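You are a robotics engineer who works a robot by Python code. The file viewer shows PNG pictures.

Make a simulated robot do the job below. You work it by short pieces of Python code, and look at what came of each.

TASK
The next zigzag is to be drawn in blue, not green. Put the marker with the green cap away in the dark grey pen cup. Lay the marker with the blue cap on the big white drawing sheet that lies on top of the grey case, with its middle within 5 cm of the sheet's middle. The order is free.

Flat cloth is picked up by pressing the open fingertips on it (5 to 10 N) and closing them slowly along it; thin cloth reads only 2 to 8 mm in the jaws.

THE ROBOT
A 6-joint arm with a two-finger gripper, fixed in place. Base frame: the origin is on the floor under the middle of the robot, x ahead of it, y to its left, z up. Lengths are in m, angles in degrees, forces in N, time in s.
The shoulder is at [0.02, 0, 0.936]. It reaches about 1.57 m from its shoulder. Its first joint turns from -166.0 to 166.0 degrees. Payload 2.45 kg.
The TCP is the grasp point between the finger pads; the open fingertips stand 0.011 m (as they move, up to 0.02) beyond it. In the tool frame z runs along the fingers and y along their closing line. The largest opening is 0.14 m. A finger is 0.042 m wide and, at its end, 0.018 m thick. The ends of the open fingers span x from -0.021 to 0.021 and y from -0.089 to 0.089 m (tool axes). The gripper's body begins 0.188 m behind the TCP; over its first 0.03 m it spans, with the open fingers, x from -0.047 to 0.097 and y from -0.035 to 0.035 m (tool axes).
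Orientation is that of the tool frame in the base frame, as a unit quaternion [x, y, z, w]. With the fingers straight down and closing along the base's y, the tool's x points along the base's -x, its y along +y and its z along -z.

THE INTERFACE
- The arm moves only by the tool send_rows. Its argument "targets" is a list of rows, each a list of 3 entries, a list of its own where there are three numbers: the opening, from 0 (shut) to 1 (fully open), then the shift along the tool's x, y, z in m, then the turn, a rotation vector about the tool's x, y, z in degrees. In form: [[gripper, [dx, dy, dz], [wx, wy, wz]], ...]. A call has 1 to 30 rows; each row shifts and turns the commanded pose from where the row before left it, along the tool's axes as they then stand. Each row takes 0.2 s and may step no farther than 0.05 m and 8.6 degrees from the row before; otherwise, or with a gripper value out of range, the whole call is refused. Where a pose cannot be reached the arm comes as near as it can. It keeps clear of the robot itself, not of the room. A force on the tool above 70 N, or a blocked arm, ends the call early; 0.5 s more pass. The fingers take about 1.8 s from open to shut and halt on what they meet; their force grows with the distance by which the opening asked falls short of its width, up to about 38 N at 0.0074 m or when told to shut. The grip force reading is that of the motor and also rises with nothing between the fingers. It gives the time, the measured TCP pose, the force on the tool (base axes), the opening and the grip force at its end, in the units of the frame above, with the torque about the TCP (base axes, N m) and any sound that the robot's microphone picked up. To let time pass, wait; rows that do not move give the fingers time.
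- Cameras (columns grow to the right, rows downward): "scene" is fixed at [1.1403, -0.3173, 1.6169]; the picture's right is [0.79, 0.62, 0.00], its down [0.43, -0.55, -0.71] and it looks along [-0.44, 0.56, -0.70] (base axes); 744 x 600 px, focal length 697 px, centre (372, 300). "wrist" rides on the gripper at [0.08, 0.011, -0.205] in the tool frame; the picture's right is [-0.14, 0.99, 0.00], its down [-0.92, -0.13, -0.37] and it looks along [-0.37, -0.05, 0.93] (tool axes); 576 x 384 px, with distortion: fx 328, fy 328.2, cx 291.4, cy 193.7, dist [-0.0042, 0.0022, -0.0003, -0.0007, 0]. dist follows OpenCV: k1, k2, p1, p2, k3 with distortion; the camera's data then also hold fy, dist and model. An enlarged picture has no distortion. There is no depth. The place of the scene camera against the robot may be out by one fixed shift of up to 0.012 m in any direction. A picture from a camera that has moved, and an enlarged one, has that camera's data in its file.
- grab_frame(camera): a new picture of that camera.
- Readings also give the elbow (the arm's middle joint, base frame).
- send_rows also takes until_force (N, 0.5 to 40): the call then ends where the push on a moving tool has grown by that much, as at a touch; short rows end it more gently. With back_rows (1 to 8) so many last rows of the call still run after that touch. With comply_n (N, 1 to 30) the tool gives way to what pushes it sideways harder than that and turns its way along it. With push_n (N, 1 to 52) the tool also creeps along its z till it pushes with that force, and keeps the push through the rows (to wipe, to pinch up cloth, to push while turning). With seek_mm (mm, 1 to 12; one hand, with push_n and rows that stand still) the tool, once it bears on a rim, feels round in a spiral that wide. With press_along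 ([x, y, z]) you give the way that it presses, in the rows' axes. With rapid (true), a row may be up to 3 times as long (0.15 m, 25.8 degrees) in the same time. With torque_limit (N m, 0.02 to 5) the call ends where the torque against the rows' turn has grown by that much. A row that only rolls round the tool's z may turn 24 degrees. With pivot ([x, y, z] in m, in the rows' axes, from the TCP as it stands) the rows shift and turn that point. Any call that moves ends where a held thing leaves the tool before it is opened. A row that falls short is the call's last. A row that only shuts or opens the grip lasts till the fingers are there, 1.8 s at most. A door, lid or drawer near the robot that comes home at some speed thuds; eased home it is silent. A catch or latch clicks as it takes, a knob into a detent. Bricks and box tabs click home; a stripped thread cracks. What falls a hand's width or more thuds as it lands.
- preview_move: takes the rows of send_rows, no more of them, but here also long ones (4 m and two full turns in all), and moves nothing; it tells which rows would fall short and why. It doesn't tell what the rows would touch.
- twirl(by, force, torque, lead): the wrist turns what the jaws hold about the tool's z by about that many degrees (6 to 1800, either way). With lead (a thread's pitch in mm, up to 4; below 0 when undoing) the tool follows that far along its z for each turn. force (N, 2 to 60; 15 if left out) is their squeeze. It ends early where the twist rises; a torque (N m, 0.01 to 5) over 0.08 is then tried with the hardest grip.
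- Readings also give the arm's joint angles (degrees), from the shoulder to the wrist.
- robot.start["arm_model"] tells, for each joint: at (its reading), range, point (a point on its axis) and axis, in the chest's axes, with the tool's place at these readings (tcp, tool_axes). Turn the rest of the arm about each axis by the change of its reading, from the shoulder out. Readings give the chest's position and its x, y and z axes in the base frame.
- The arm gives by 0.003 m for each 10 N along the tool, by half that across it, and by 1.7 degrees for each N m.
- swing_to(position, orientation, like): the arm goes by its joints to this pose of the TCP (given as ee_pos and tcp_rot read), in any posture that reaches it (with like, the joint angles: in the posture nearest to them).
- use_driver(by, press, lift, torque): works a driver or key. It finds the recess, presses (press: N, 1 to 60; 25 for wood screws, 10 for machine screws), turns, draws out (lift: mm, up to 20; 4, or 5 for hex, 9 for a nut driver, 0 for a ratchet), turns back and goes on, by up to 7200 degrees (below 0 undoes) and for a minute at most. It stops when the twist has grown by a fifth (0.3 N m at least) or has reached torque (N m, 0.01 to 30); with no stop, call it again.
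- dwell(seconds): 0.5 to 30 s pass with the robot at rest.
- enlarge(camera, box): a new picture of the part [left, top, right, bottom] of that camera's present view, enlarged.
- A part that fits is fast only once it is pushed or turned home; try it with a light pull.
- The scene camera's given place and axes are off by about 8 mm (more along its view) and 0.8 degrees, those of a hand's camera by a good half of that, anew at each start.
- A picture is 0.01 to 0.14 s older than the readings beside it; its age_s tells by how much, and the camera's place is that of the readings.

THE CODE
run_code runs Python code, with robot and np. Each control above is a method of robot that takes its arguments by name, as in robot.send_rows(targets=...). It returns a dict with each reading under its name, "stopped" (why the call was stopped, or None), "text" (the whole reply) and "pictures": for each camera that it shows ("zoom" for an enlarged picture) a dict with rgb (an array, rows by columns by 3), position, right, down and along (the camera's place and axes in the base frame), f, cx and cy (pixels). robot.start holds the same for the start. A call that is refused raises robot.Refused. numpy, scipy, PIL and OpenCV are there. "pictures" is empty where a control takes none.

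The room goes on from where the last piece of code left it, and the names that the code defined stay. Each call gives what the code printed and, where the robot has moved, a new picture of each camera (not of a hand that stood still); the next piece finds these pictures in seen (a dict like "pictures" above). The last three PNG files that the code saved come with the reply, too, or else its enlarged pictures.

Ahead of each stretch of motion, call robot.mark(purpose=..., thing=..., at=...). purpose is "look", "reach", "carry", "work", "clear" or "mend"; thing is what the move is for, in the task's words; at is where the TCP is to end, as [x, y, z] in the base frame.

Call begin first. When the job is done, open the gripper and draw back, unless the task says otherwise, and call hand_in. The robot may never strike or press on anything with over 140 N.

Request:
begin()

```text
The code runs in /workdir/runs/start0.
clock: 0.0
ee_pos: [0.7787, -0.2419, 1.1451]
tcp_rot: [0.0, 1.0, -0.001, 0.0]
wrist_force: [0.4, -0.1, -0.1]
ft_torque: [0.01, -0.01, -0.02]
grip_width: 0.1403
grip_force: 0.0
joint angles: [17.7, 17.8, 0.0, 90.0, -0.1, 72.1, -17.6]
elbow: [0.2672, -0.0787, 1.587]
chest position: [0.0003, 0.0007, 0.9367]
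chest axes: [[1.0, 0.0004, -0.0001], [-0.0004, 1.0, 0.0], [0.0001, 0.0, 1.0]]
at 0 s; pictures: scene, wrist
```

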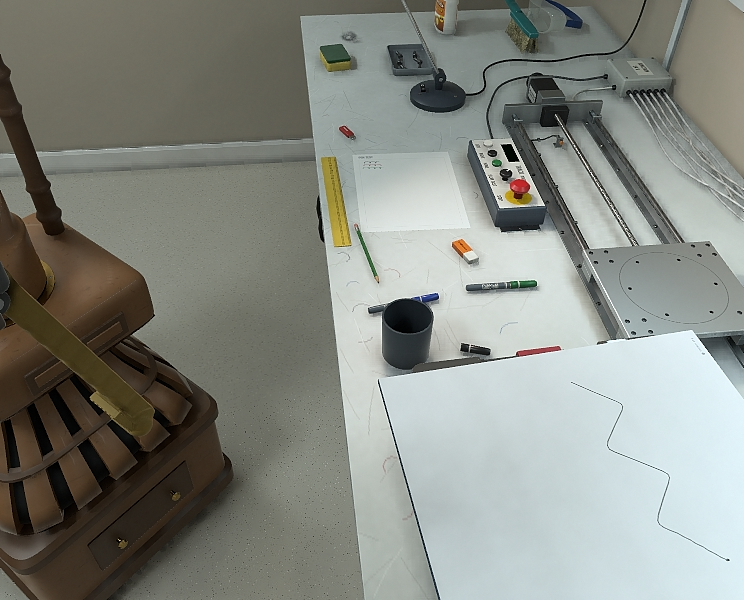

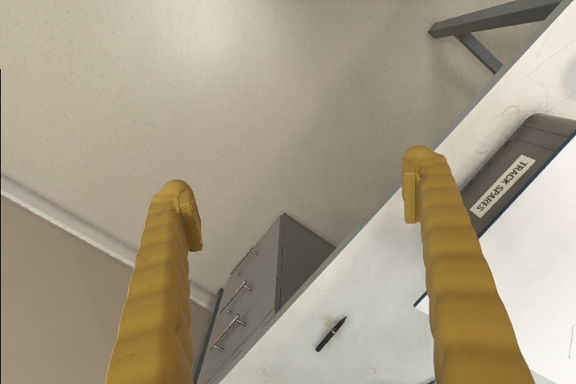

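```python
print(robot.start.keys())
for k,v in robot.start.items():
    if k!='pictures': print(k,v)
for k,p in robot.start['pictures'].items():
    print(k,{a:b for a,b in p.items() if a!='rgb'})
z1=robot.enlarge(camera='scene',box=[350,250,570,400])
print({a:b for a,b in z1['pictures']['zoom'].items() if a!='rgb'}, z1['pictures']['zoom']['rgb'].shape)
```

```text
dict_keys(['stopped', 'text', 'clock', 'ee_pos', 'tcp_rot', 'wrist_force', 'ft_torque', 'grip_width', 'grip_force', 'joint angles', 'elbow', 'chest position', 'chest axes', 'pictures', 'arm_model'])
stopped None
text clock: 0.0
ee_pos: [0.7787, -0.2419, 1.1451]
tcp_rot: [0.0, 1.0, -0.001, 0.0]
wrist_force: [0.4, -0.1, -0.1]
ft_torque: [0.01, -0.01, -0.02]
grip_width: 0.1403
grip_force: 0.0
joint angles: [17.7, 17.8, 0.0, 90.0, -0.1, 72.1, -17.6]
elbow: [0.2672, -0.0787, 1.587]
chest position: [0.0003, 0.0007, 0.9367]
chest axes: [[1.0, 0.0004, -0.0001], [-0.0004, 1.0, 0.0], [0.0001, 0.0, 1.0]]
clock 0.0
ee_pos [0.7787, -0.2419, 1.1451]
tcp_rot [0.0, 1.0, -0.001, 0.0]
wrist_force [0.4, -0.1, -0.1]
ft_torque [0.01, -0.01, -0.02]
grip_width 0.1403
grip_force 0.0
joint angles [17.7, 17.8, 0.0, 90.0, -0.1, 72.1, -17.6]
elbow [0.2672, -0.0787, 1.587]
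chest position [0.0003, 0.0007, 0.9367]
chest axes [[1.0, 0.0004, -0.0001], [-0.0004, 1.0, 0.0], [0.0001, 0.0, 1.0]]
arm_model {'at': [17.71, 17.77, 0.0, 90.03, -0.08, 72.14, -17.63], 'range': [[-164.0, 164.0], [-84.0, 118.0], [0.0, 0.0], [2.0, 147.0], [-164.0, 164.0], [-115.0, 115.0], [-172.0, 172.0]], 'point': [[0.0199, 0.0, -0.2169], [0.0199, 0.0, 0.0003], [0.081, -0.0195, 0.2003], [0.267, -0.0789, 0.6522], [0.4406, -0.1343, 0.6442], [0.7799, -0.2426, 0.53], [0.7799, -0.2427, 0.46]], 'axis': [[0.0001, 0.0, -1.0], [0.3041, 0.9526, 0.0], [0.0, 0.0, 0.0], [0.3041, 0.9526, 0.0], [0.9071, -0.2896, -0.3055], [0.3037, 0.9528, -0.0013], [0.0008, -0.0016, -1.0]], 'slides': [False, False, False, False, False, False, False], 'tcp': [0.7801, -0.2431, 0.21], 'tool_axes': [[-1.0, 0.0008, -0.0008], [0.0008, 1.0, -0.0016], [0.0008, -0.0016, -1.0]]}
scene {'position': array([ 1.1403, -0.3173,  1.6169]), 'right': array([0.785 , 0.6195, 0.    ]), 'down': array([ 0.4346, -0.5508, -0.7125]), 'along': array([-0.4414,  0.5593, -0.7016]), 'f': 696.8, 'cx': 372.0, 'cy': 300.0, 'age_s': 0.105}
wrist {'position': array([ 0.7007, -0.2318,  1.3506]), 'right': array([ 0.1377,  0.9904, -0.0021]), 'down': array([ 0.9208, -0.1272,  0.3687]), 'along': array([ 0.365 , -0.0527, -0.9295]), 'f': 328.0, 'cx': 291.4, 'cy': 193.7, 'fy': 328.2, 'dist': array([-0.0042,  0.0022, -0.0003, -0.0007,  0.    ]), 'model': 'radial', 'age_s': 0.031}
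{'position': array([ 1.1403, -0.3173,  1.6169]), 'right': array([0.785 , 0.6195, 0.    ]), 'down': array([ 0.4346, -0.5508, -0.7125]), 'along': array([-0.4414,  0.5593, -0.7016]), 'f': 2356.4, 'cx': 74.4, 'cy': 215.5, 'age_s': 0.105} (600, 744, 3)
at 0 s; pictures: 002_zoom.png
```

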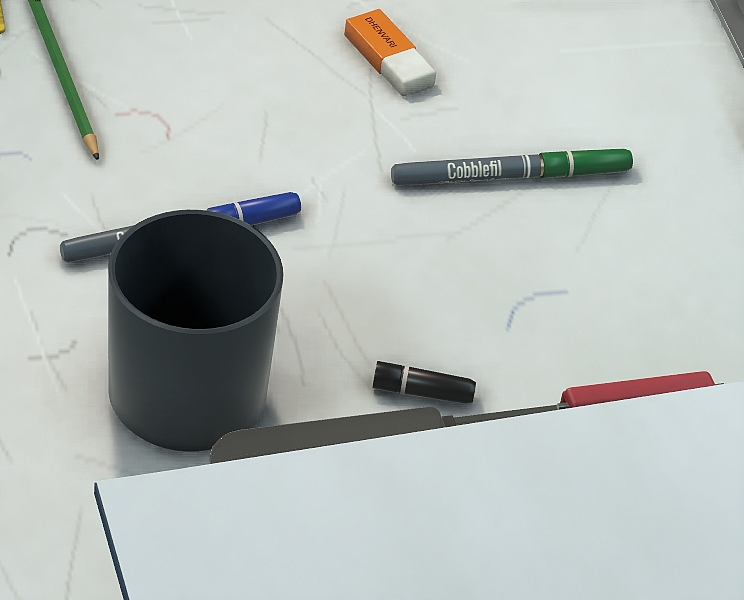

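```python
from PIL import Image
import cv2
def save(p,name,scale=1):
    im=Image.fromarray(p['rgb'] if isinstance(p,dict) else p)
    if scale!=1: im=im.resize((int(im.width*scale),int(im.height*scale)),Image.LANCZOS)
    im.save(name)
S0=robot.start['pictures']['scene']; W0=robot.start['pictures']['wrist']
save(S0,'s0.png',2)
zw=robot.enlarge(camera='wrist',box=[288,0,576,384])['pictures']['zoom']
print({a:b for a,b in zw.items() if a!='rgb'},zw['rgb'].shape)
save(zw,'zw.png',2)
zw2=robot.enlarge(camera='wrist',box=[376,224,576,384])['pictures']['zoom']
save(zw2,'zw2.png',2)
print({a:b for a,b in zw2.items() if a!='rgb'},zw2['rgb'].shape)
```

```text
{'position': array([ 0.7007, -0.2318,  1.3506]), 'right': array([ 0.1377,  0.9904, -0.0021]), 'down': array([ 0.9208, -0.1272,  0.3687]), 'along': array([ 0.365 , -0.0527, -0.9295]), 'f': 327.1, 'cx': 285.3, 'cy': 193.4, 'age_s': 0.031} (384, 576, 3)
{'position': array([ 0.7007, -0.2318,  1.3506]), 'right': array([ 0.1377,  0.9904, -0.0021]), 'down': array([ 0.9208, -0.1272,  0.3687]), 'along': array([ 0.365 , -0.0527, -0.9295]), 'f': 784.0, 'cx': -120.5, 'cy': -72.7, 'age_s': 0.031} (384, 576, 3)
at 0 s; pictures: s0.png, zw.png, zw2.png
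```

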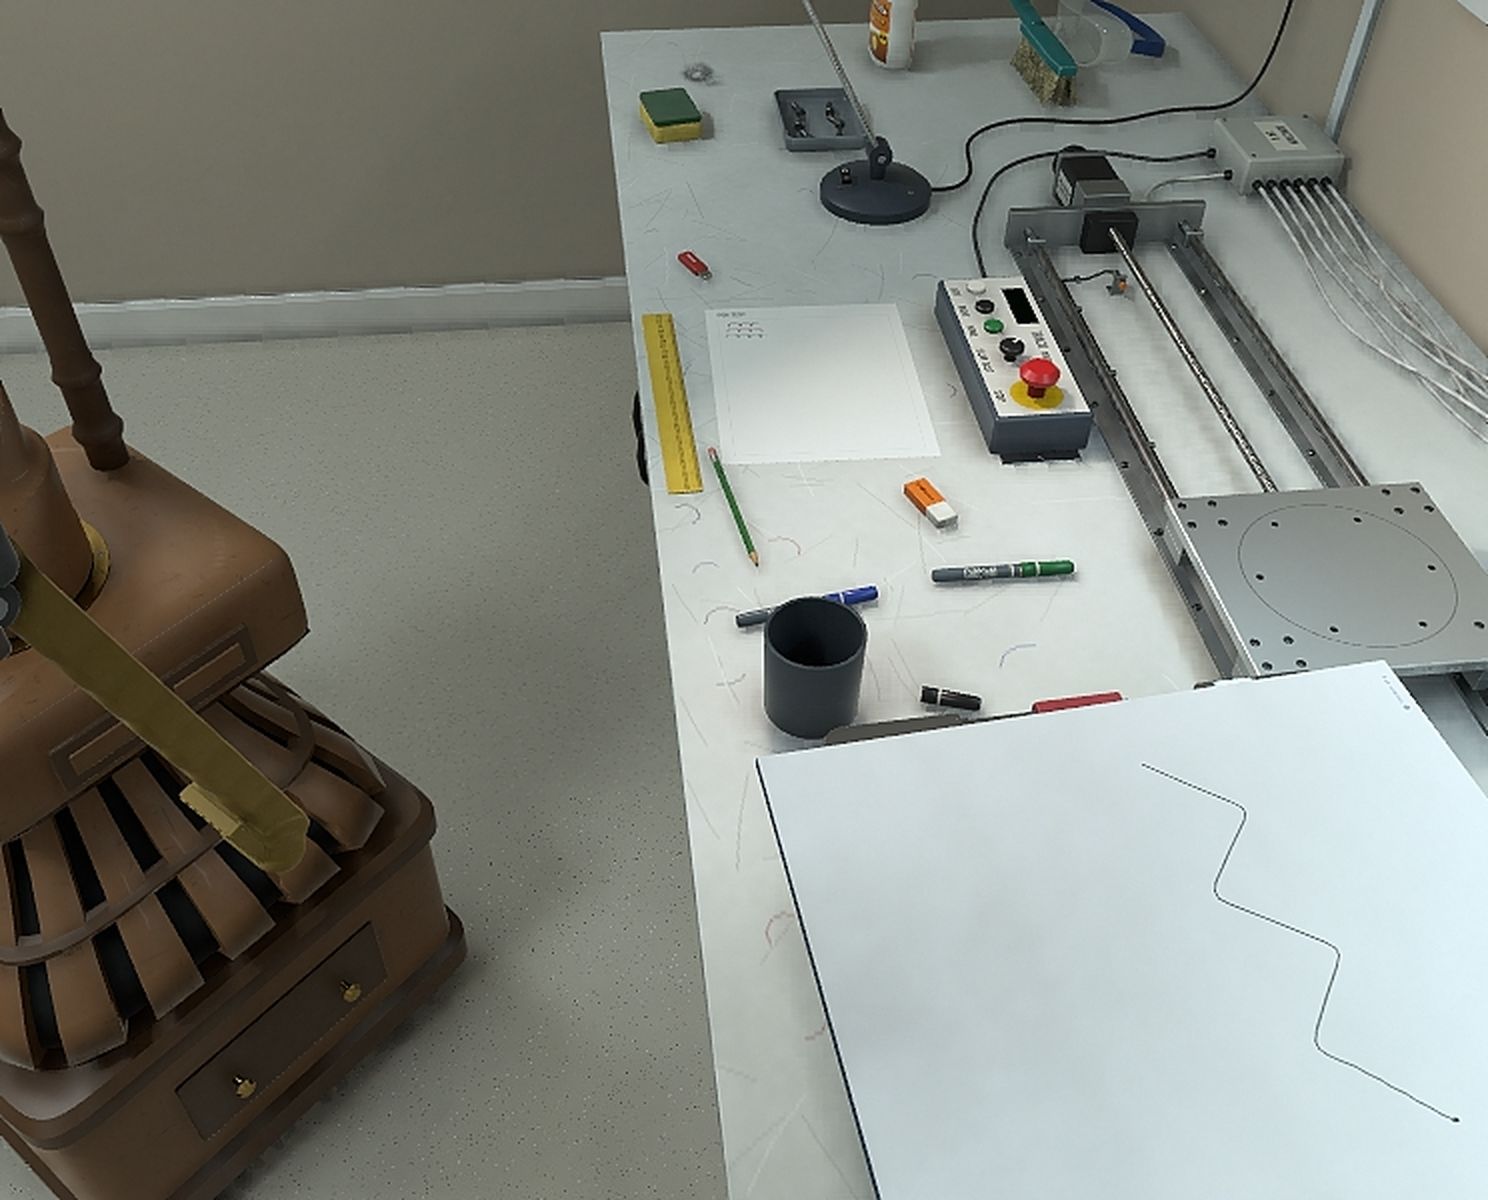

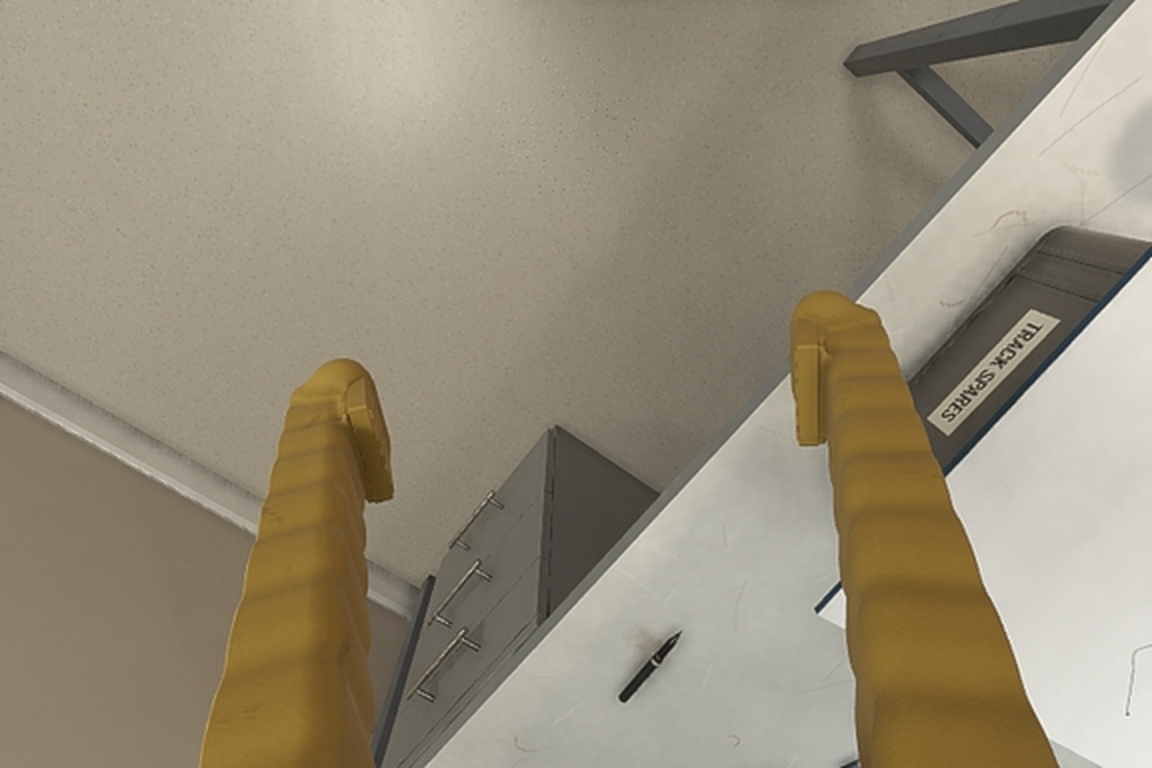

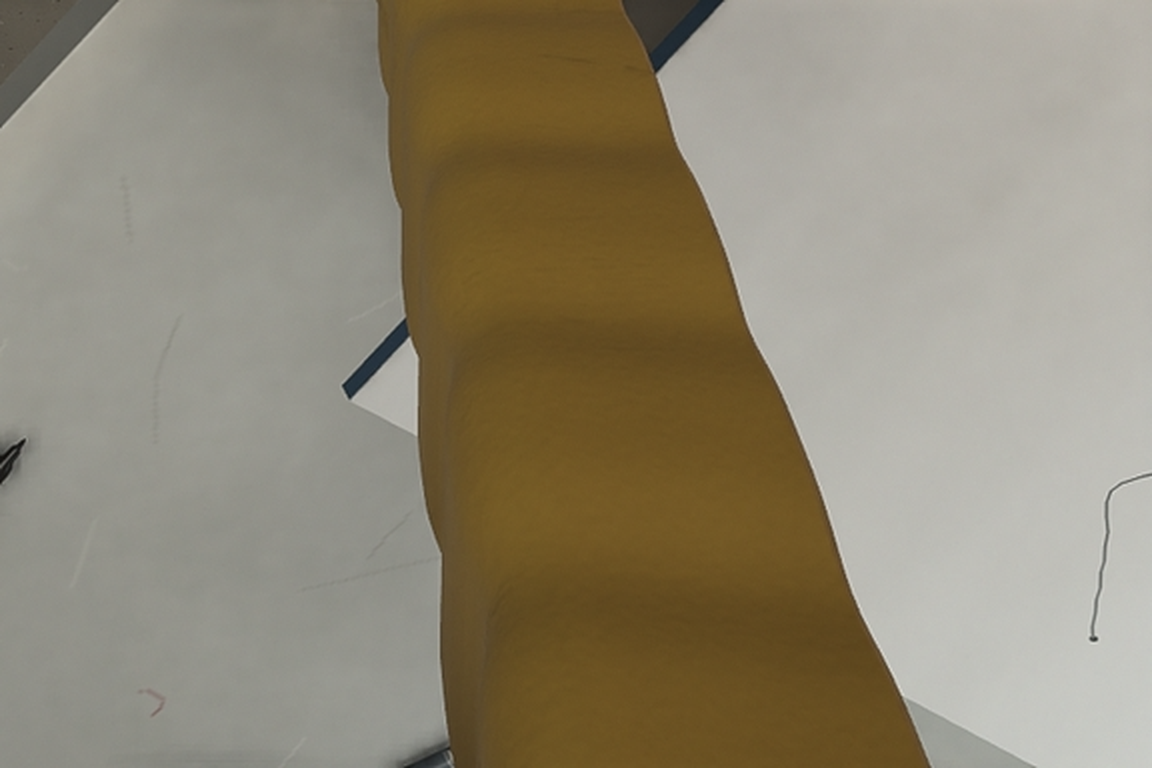

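```python
def ray(p,u,v):
    if 'dist' in p:
        K=np.array([[p['f'],0,p['cx']],[0,p.get('fy',p['f']),p['cy']],[0,0,1]])
        x,y=cv2.undistortPoints(np.array([[[u,v]]],float),K,np.array(p['dist']))[0,0]
    else:
        x=(u-p['cx'])/p['f'];y=(v-p['cy'])/p['f']
    d=np.array(p['along'])+x*np.array(p['right'])+y*np.array(p['down'])
    return np.array(p['position']),d/np.linalg.norm(d)
def onz(p,u,v,z):
    o,d=ray(p,u,v);return o+d*(z-o[2])/d[2]
def tri(*rs):
    A=np.zeros((3,3));b=np.zeros(3)
    for o,d in rs:
        M=np.eye(3)-np.outer(d,d);A+=M;b+=M@o
    x=np.linalg.solve(A,b)
    return x,[round(float(np.linalg.norm(np.cross(x-o,d))),4) for o,d in rs]
def proj(p,X):
    d=np.array(X)-p['position'];z=d@p['along']
    return np.array([p['cx']+p['f']*(d@p['right'])/z,p['cy']+p.get('fy',p['f'])*(d@p['down'])/z])
np.set_printoptions(precision=4,suppress=True)
print(tri(ray(S0,728,560),ray(zw2,546.5,319)))
print(tri(ray(S0,389,458),ray(zw,505,106)))
print(tri(ray(S0,407.5,519),ray(zw,475,152)))
za=robot.enlarge(camera='scene',box=[340,420,464,560])['pictures']['zoom']
zb=robot.enlarge(camera='wrist',box=[440,70,576,170])['pictures']['zoom']
save(za,'za.png',1.5);save(zb,'zb.png',2)
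for p in (za,zb): print({a:b for a,b in p.items() if a!='rgb'})
```

```text
(array([1.2256, 0.166 , 0.9317]), [0.0071, 0.0071])
(array([0.8206, 0.1293, 0.7681]), [0.0041, 0.0041])
(array([0.8954, 0.0758, 0.7706]), [0.0102, 0.0102])
{'position': array([ 1.1403, -0.3173,  1.6169]), 'right': array([0.785 , 0.6195, 0.    ]), 'down': array([ 0.4346, -0.5508, -0.7125]), 'along': array([-0.4414,  0.5593, -0.7016]), 'f': 2986.2, 'cx': 243.4, 'cy': -514.3, 'age_s': 0.105}
{'position': array([ 0.7007, -0.2318,  1.3506]), 'right': array([ 0.1377,  0.9904, -0.0021]), 'down': array([ 0.9208, -0.1272,  0.3687]), 'along': array([ 0.365 , -0.0527, -0.9295]), 'f': 1257.0, 'cx': -540.7, 'cy': 474.8, 'age_s': 0.031}
at 0 s; pictures: za.png, zb.png
```

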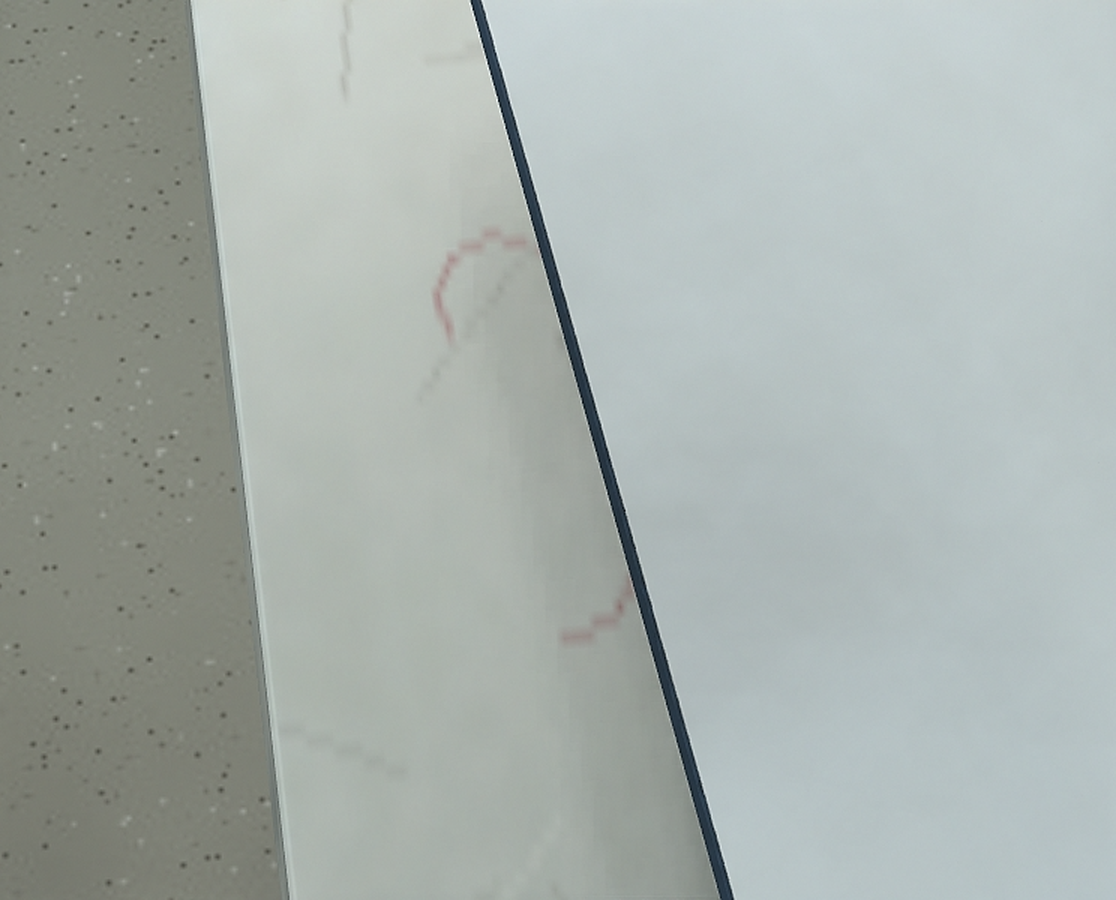

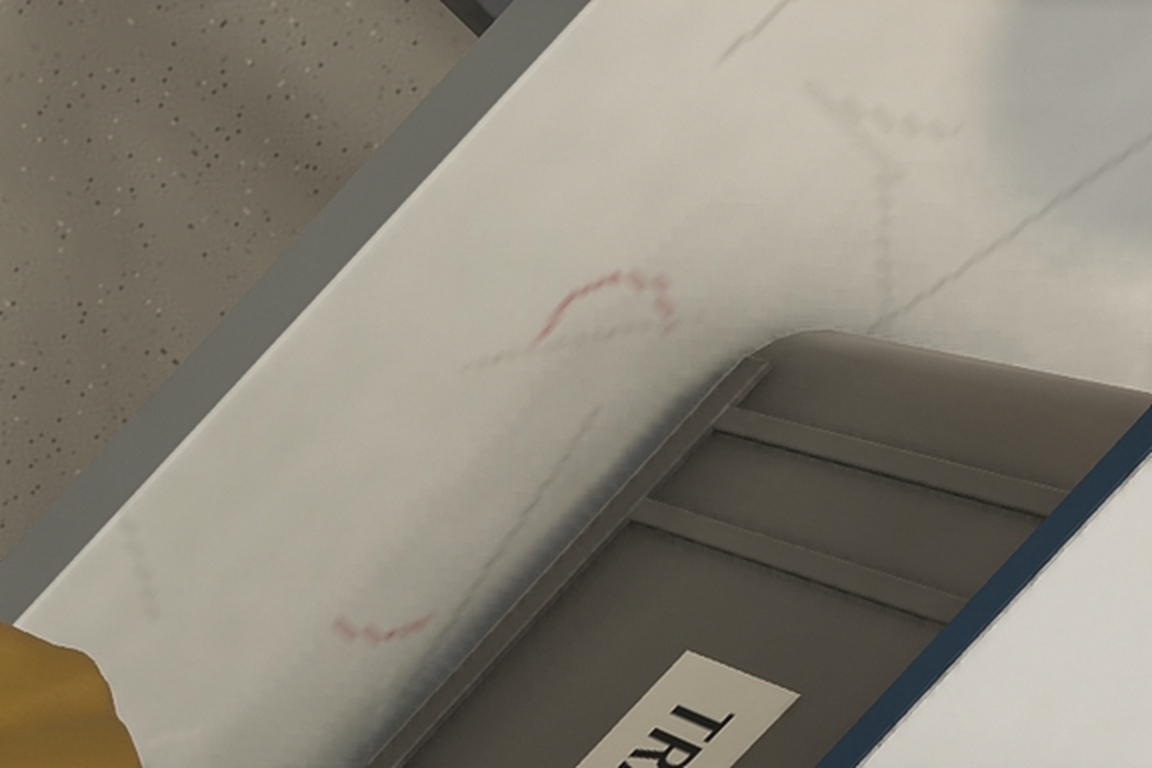

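```python
pairs=[((452,340),(540,343)),((562,637),(336,622)),((405,773),(154,614)),((345,97),(720,64)),((420,402),(464,368))]
for a,b in pairs:
    print(tri(ray(za,a[0]/1.5,a[1]/1.5),ray(zb,b[0]/2,b[1]/2)))
Z1=z1['pictures']['zoom']
for zt in (0.75,0.77):
    print('zt',zt)
    for n,uv in dict(g_tail=(391,174),g_cap=(633,160),b_tail=(61,251),b_cap=(301,202),blk1=(375,375),blk2=(476,390),eraser=(390,50),pencil=(97,157)).items():
        print(n,onz(Z1,*uv,zt+0.009))
    print('cup base front',onz(Z1,187,450,zt), 'l',onz(Z1,109,400,zt),'r',onz(Z1,267,400,zt))
    for h in (0.09,0.10,0.11,0.12):
        print(h,'cup top',onz(Z1,196,271,zt+h),np.linalg.norm(onz(Z1,109,268,zt+h)-onz(Z1,283,274,zt+h)))
for zs in (0.92,0.93):
    print(onz(S0,379,379,zs),onz(S0,692,330.5,zs),onz(zw2,175,199,zs),onz(zw2,452,348,zs),onz(zw2,518,383,zs),onz(S0,744,398,zs),onz(S0,440,599,zs))
```

```text
(array([0.8321, 0.1084, 0.7736]), [0.0076, 0.0076])
(array([0.8915, 0.0686, 0.7714]), [0.0077, 0.0077])
(array([0.8841, 0.0267, 0.7698]), [0.0081, 0.0081])
(array([0.7768, 0.1399, 0.7769]), [0.0066, 0.0066])
(array([0.8356, 0.0928, 0.7724]), [0.0076, 0.0076])
zt 0.75
g_tail [0.7125 0.4948 0.759 ]
g_cap [0.8076 0.5836 0.759 ]
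b_tail [0.6112 0.3421 0.759 ]
b_cap [0.6872 0.4478 0.759 ]
blk1 [0.7835 0.3704 0.759 ]
blk2 [0.8271 0.3924 0.759 ]
eraser [0.6574 0.5793 0.759 ]
pencil [0.5825 0.4089 0.759 ]
cup base front [0.7356 0.2821 0.75  ] l [0.6872 0.2839 0.75  ] r [0.7475 0.3315 0.75  ]
0.09 cup top [0.7178 0.3081 0.84  ] 0.07980785999710184
0.1 cup top [0.7233 0.3001 0.85  ] 0.078780599603266
0.11 cup top [0.7287 0.292  0.86  ] 0.07775333920943023
0.12 cup top [0.7341 0.284  0.87  ] 0.07672607881559428
zt 0.77
g_tail [0.7225 0.4758 0.779 ]
g_cap [0.8154 0.5626 0.779 ]
b_tail [0.6235 0.3267 0.779 ]
b_cap [0.6978 0.4299 0.779 ]
blk1 [0.7918 0.3543 0.779 ]
blk2 [0.8344 0.3759 0.779 ]
eraser [0.6686 0.5584 0.779 ]
pencil [0.5955 0.392  0.779 ]
cup base front [0.7449 0.2682 0.77  ] l [0.6977 0.2701 0.77  ] r [0.7565 0.3165 0.77  ]
0.09 cup top [0.7287 0.292  0.86  ] 0.07775333920943023
0.1 cup top [0.7341 0.284  0.87  ] 0.07672607881559428
0.11 cup top [0.7396 0.2759 0.88  ] 0.07569881842175866
0.12 cup top [0.745  0.2679 0.89  ] 0.07467155802792297
[0.798  0.1308 0.92  ] [1.0815 0.4622 0.92  ] [ 1.0956 -0.0834  0.92  ] [1.2643 0.1219 0.92  ] [1.3088 0.1766 0.92  ] [1.174 0.389 0.92 ] [ 1.0169 -0.0521  0.92  ]
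[0.803  0.1244 0.93  ] [1.0823 0.4511 0.93  ] [ 1.0864 -0.0869  0.93  ] [1.2512 0.1137 0.93  ] [1.2946 0.1671 0.93  ] [1.1735 0.3788 0.93  ] [ 1.0187 -0.0559  0.93  ]
at 0 s; pictures: none, as the robot has not moved
```

```python
zf=robot.enlarge(camera='scene',box=[0,270,200,460])['pictures']['zoom']
zg=robot.enlarge(camera='wrist',box=[130,120,470,290])['pictures']['zoom']
zm=robot.enlarge(camera='scene',box=[440,236,564,336])['pictures']['zoom']
zc=robot.enlarge(camera='scene',box=[344,280,468,380])['pictures']['zoom']
save(zf,'zf.png',1.5);save(zg,'zg.png',2);save(np.hstack([zc['rgb'],zm['rgb']]),'zm.png')
```

```text
at 0 s; pictures: zf.png, zg.png, zm.png
```

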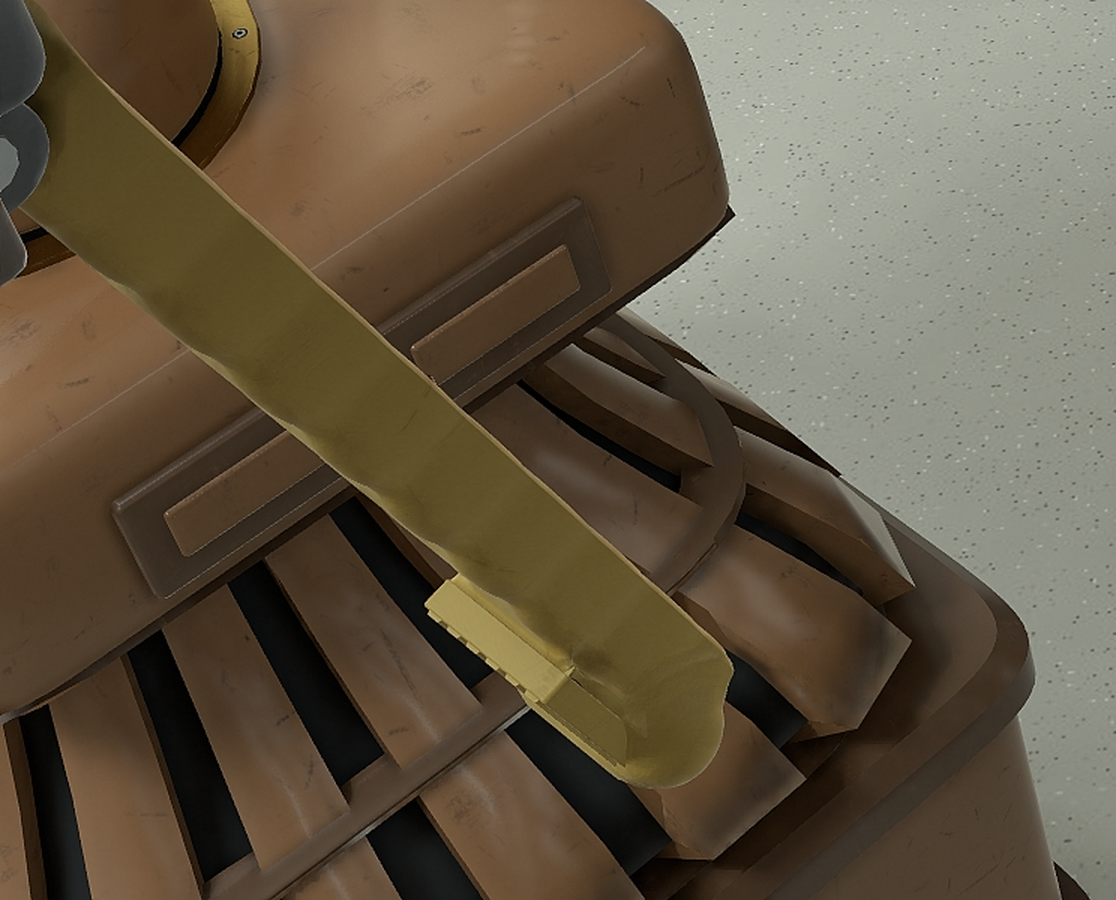

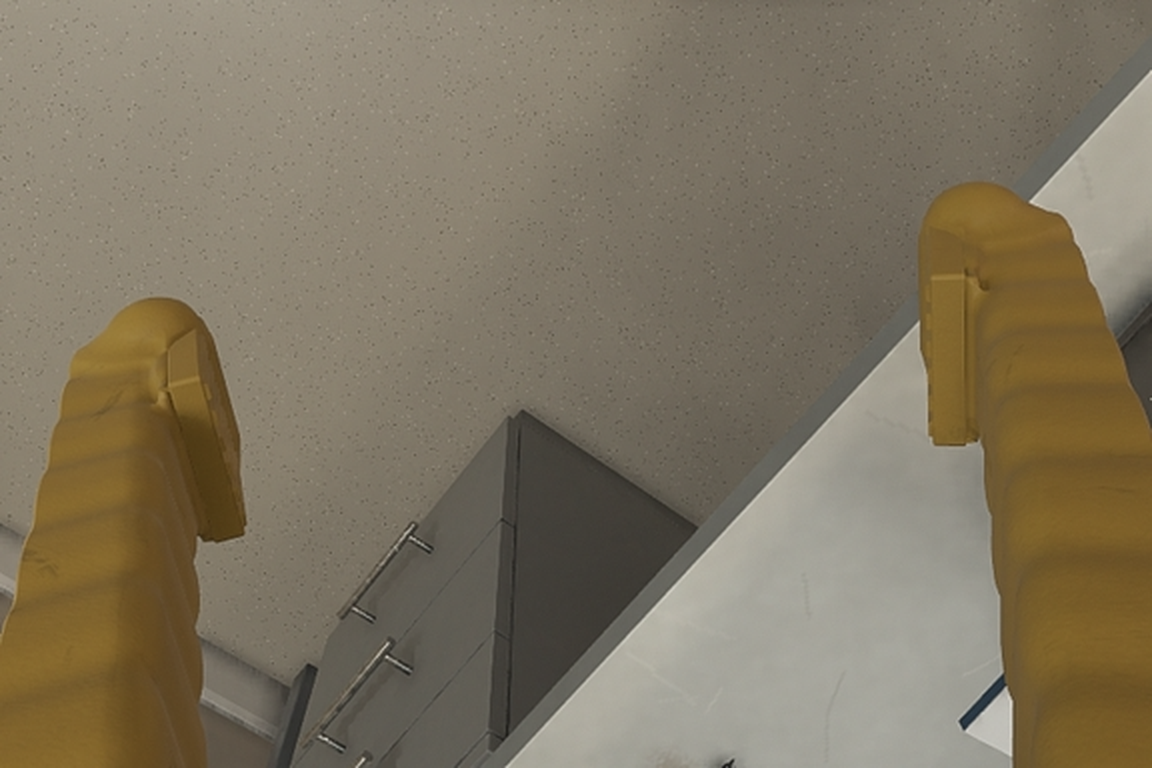

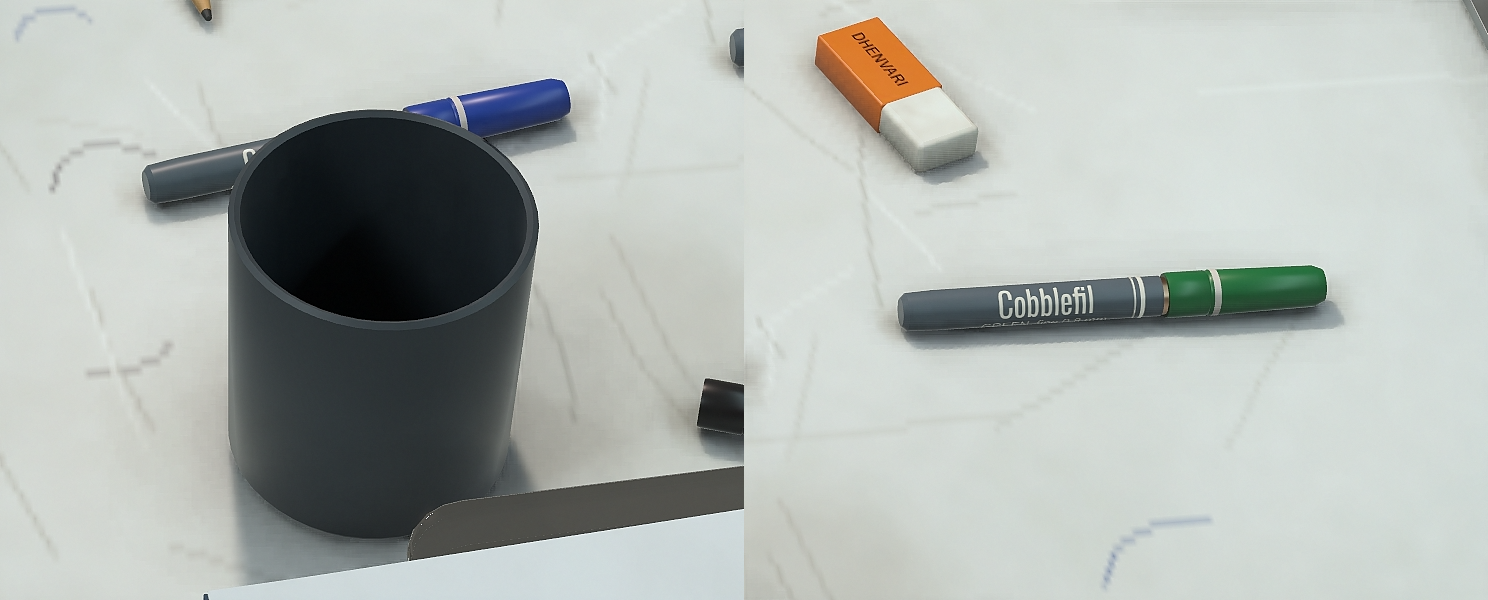

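```python
zl=robot.enlarge(camera='scene',box=[360,0,510,120])['pictures']['zoom']
print(onz(S0,437,98,0.77),onz(S0,440,78,0.82),onz(S0,420,228,0.77))
for z in (0.9,0.95,1.0,1.05,1.1): print(onz(S0,403,0,z))
```

```text
[0.2949 1.0115 0.77  ] [0.2953 1.018  0.82  ] [0.5574 0.5713 0.77  ]
[0.0625 1.1788 0.9   ]
[0.1377 1.0745 0.95  ]
[0.2129 0.9701 1.    ]
[0.288  0.8658 1.05  ]
[0.3632 0.7614 1.1   ]
at 0 s; pictures: 011_zoom.png
```

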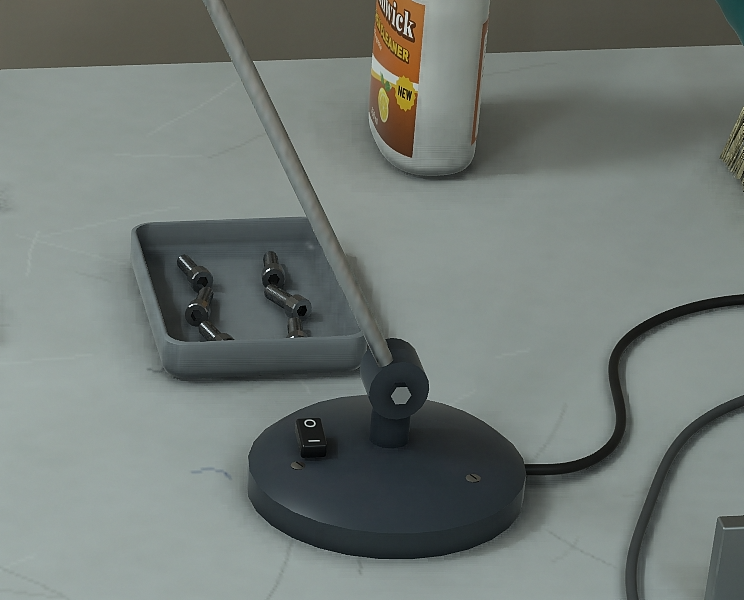

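```python
from scipy.spatial.transform import Rotation as Rot, Slerp
from scipy.special import comb
def ori(yaw,tilt=0):
    # fingers down, tool -x along heading yaw; tilt>0 points the fingers toward the heading
    return Rot.from_euler('z',yaw,degrees=True)*Rot.from_euler('y',-tilt,degrees=True)*Rot.from_quat([0,1,0,0])
cur=dict(p=np.array(robot.start['ee_pos']),R=Rot.from_quat(robot.start['tcp_rot']),g=1.0)
def bez(P,t):
    n=len(P)-1;t=np.atleast_1d(t)
    return sum(comb(n,i)*((1-t)**(n-i)*t**i)[:,None]*np.array(P[i],float)[None] for i in range(n+1))
def plan(ctrl,R1,g1=None,step=0.042,rstep=7.0,rwin=(0,1),gwin=(0,1),nmin=2,ease=0.5,Rfun=None):
    P=[cur['p']]+[np.array(c,float) for c in ctrl]
    g1=cur['g'] if g1 is None else g1
    tt=np.linspace(0,1,600);X=bez(P,tt);L=np.r_[0,np.cumsum(np.linalg.norm(np.diff(X,axis=0),axis=1))]
    sl=Slerp([0,1],Rot.concatenate([cur['R'],R1])) if Rfun is None else Rfun
    for n in range(nmin,61):
        u=np.arange(1,n+1)/n;s=(1-ease)*u+ease*(3*u**2-2*u**3)
        pts=np.stack([np.interp(s*L[-1],L,X[:,k]) for k in range(3)],1)
        rows=[];p=cur['p'];R=cur['R'];ok=True;poses=[]
        for si,q in zip(s,pts):
            Rn=sl(float(np.clip((si-rwin[0])/(rwin[1]-rwin[0]),0,1)))
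            g=cur['g']+(g1-cur['g'])*float(np.clip((si-gwin[0])/(gwin[1]-gwin[0]),0,1))
            d=R.inv().apply(q-p);w=(R.inv()*Rn).as_rotvec(degrees=True)
            if np.linalg.norm(d)>step or np.linalg.norm(w)>rstep: ok=False;break
            rows.append([float(np.clip(g,0,1)),d.tolist(),w.tolist()]);p=q;R=Rn;poses.append((q,Rn))
        if ok: return dict(rows=rows,poses=poses,g=g1)
def show(r):
    print({k:r.get(k) for k in ('stopped','clock','ee_pos','tcp_rot','wrist_force','ft_torque','grip_width','grip_force','joint angles')})
    for l in r['text'].split('\n'):
        if not l.startswith(('clock','ee_pos','tcp_rot','wrist_force','ft_torque','grip_','joint','elbow','chest')): print('  >',l)
def run(pl,**kw):
    r=robot.send_rows(targets=pl['rows'],**kw);show(r)
    if r['stopped']:
        cur.update(p=np.array(r['ee_pos']),R=Rot.from_quat(r['tcp_rot']),g=pl['g'])
    else:
        cur.update(p=pl['poses'][-1][0],R=pl['poses'][-1][1],g=pl['g'])
        print('err',np.array(r['ee_pos'])-cur['p'],(Rot.from_quat(r['tcp_rot'])*cur['R'].inv()).as_rotvec(degrees=True))
    return r
bt=onz(zc,146,184,0.771);bc=onz(zc,569,98,0.771);print(bt,bc,np.linalg.norm(bc-bt))
yawb=np.degrees(np.arctan2(*(bc-bt)[[1,0]]));print(yawb)
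bm=(bt+bc)/2
tgt=np.array([bm[0],bm[1],0.90])
pl=plan([[0.70,0.05,1.10],[bm[0],bm[1]-0.04,1.03],tgt],ori(yawb),0.36,rwin=(0,0.9),gwin=(0.1,0.8))
print(len(pl['rows']));print(np.array([p for p,_ in pl['poses']]))
print(robot.preview_move(targets=pl['rows'])['text'])
```

```text
[0.6193 0.3328 0.771 ] [0.6938 0.4362 0.771 ] 0.12741400447003268
54.219842122936
22
[[ 0.7741 -0.2245  1.1424]
 [ 0.7685 -0.2033  1.139 ]
 [ 0.7622 -0.1787  1.1349]
 [ 0.7553 -0.151   1.1302]
 [ 0.7479 -0.1207  1.1247]
 [ 0.7402 -0.088   1.1186]
 [ 0.7324 -0.0534  1.1117]
 [ 0.7244 -0.0174  1.1041]
 [ 0.7165  0.0197  1.0956]
 [ 0.7088  0.0575  1.0863]
 [ 0.7012  0.0955  1.0761]
 [ 0.694   0.1333  1.065 ]
 [ 0.6872  0.1705  1.0528]
 [ 0.6809  0.2065  1.0395]
 [ 0.6752  0.2408  1.025 ]
 [ 0.6701  0.2729  1.0093]
 [ 0.6658  0.3022  0.9924]
 [ 0.6622  0.328   0.9743]
 [ 0.6595  0.3495  0.9552]
 [ 0.6577  0.3662  0.9357]
 [ 0.6568  0.3778  0.9169]
 [ 0.6565  0.3845  0.9   ]]
every row is in reach
at 0 s; pictures: scene, wrist
```

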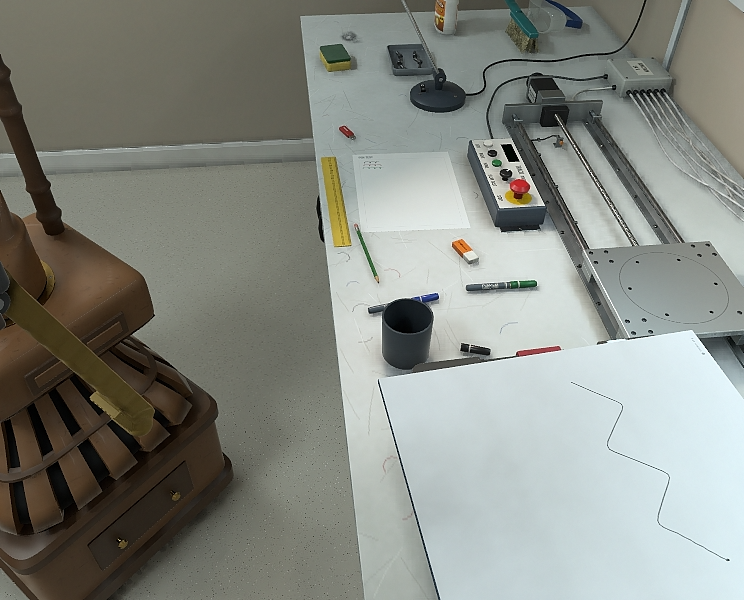

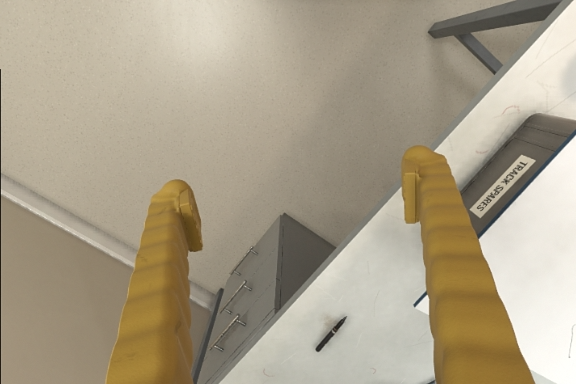

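```python
robot.mark(purpose='reach',thing='marker with the blue cap',at=[float(bm[0]),float(bm[1]),0.785])
r=run(pl)
W1=robot.grab_frame(camera='wrist')['pictures']['wrist'];S1=robot.grab_frame(camera='scene')['pictures']['scene']
r1=r
save(W1,'w1.png',2.5)
```

```text
{'stopped': None, 'clock': 4.9, 'ee_pos': [0.6588, 0.3848, 0.9007], 'tcp_rot': [-0.457, 0.889, 0.0, 0.001], 'wrist_force': [-0.6, -0.8, -0.2], 'ft_torque': [-0.04, -0.02, 0.01], 'grip_width': 0.0507, 'grip_force': 0.1, 'joint angles': [-30.9, 22.5, 0.0, 111.0, 0.1, 46.4, -23.5]}
err [0.0023 0.0003 0.0007] [ 0.0522 -0.102   0.192 ]
at 5 s; pictures: scene, wrist, w1.png
```

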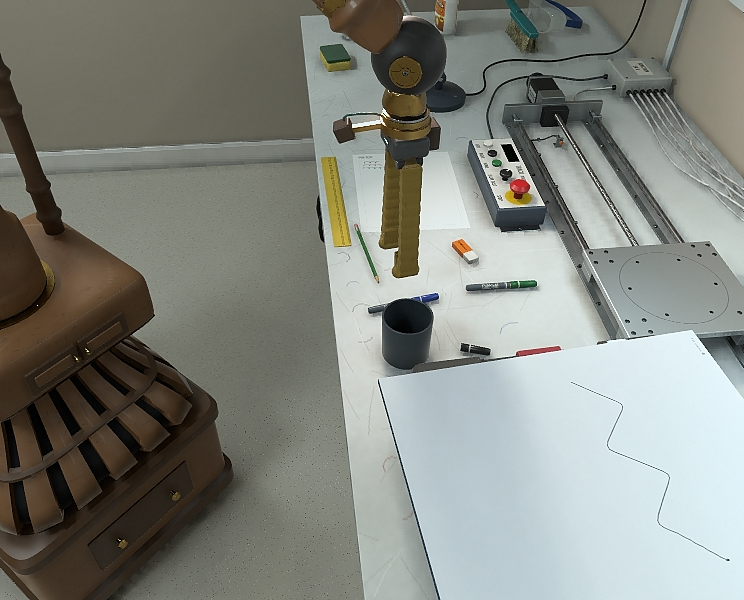

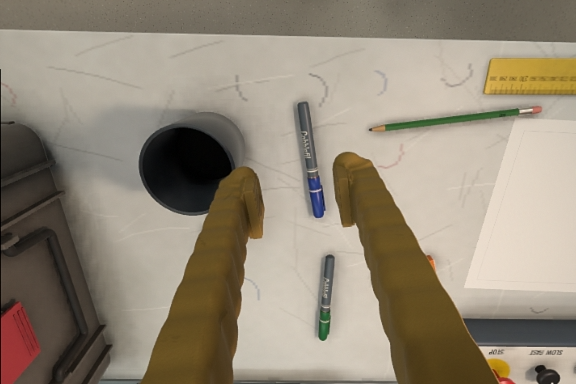

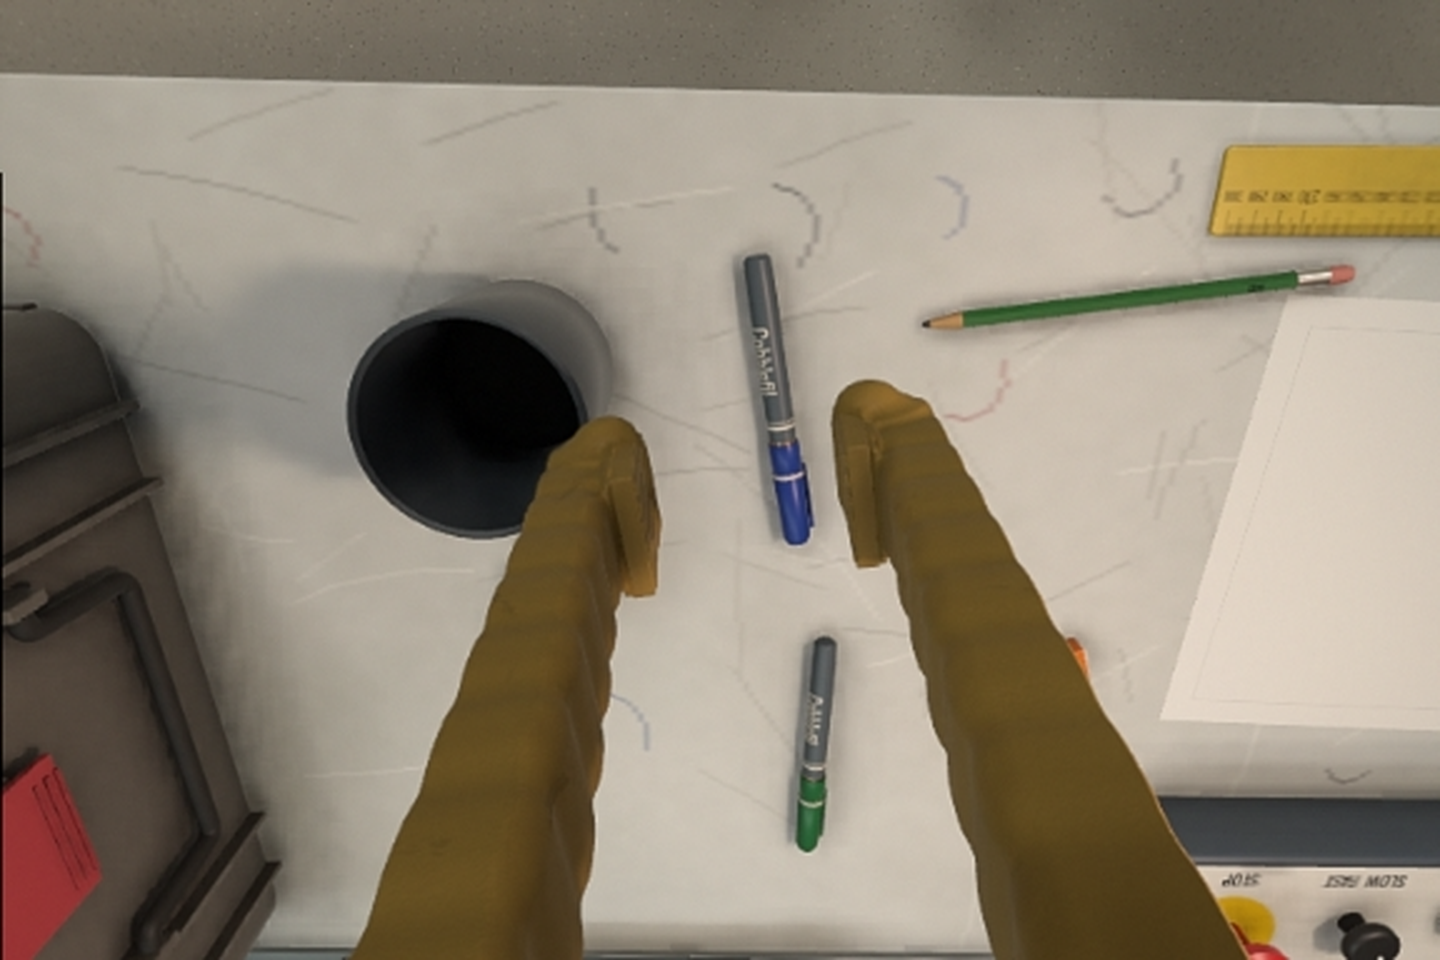

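```python
def zoom(cam,box): return robot.enlarge(camera=cam,box=box)['pictures']['zoom']
w1a=zoom('wrist',[200,60,455,230]);w1b=zoom('wrist',[240,235,410,350]);w1c=zoom('wrist',[100,100,290,226]);w1d=zoom('wrist',[0,30,200,163])
s1f=zoom('scene',[340,200,464,300])
save(w1a,'a.png',2);save(w1b,'b.png',2);save(w1c,'c.png',2)
```

```text
at 5 s; pictures: a.png, b.png, c.png
```

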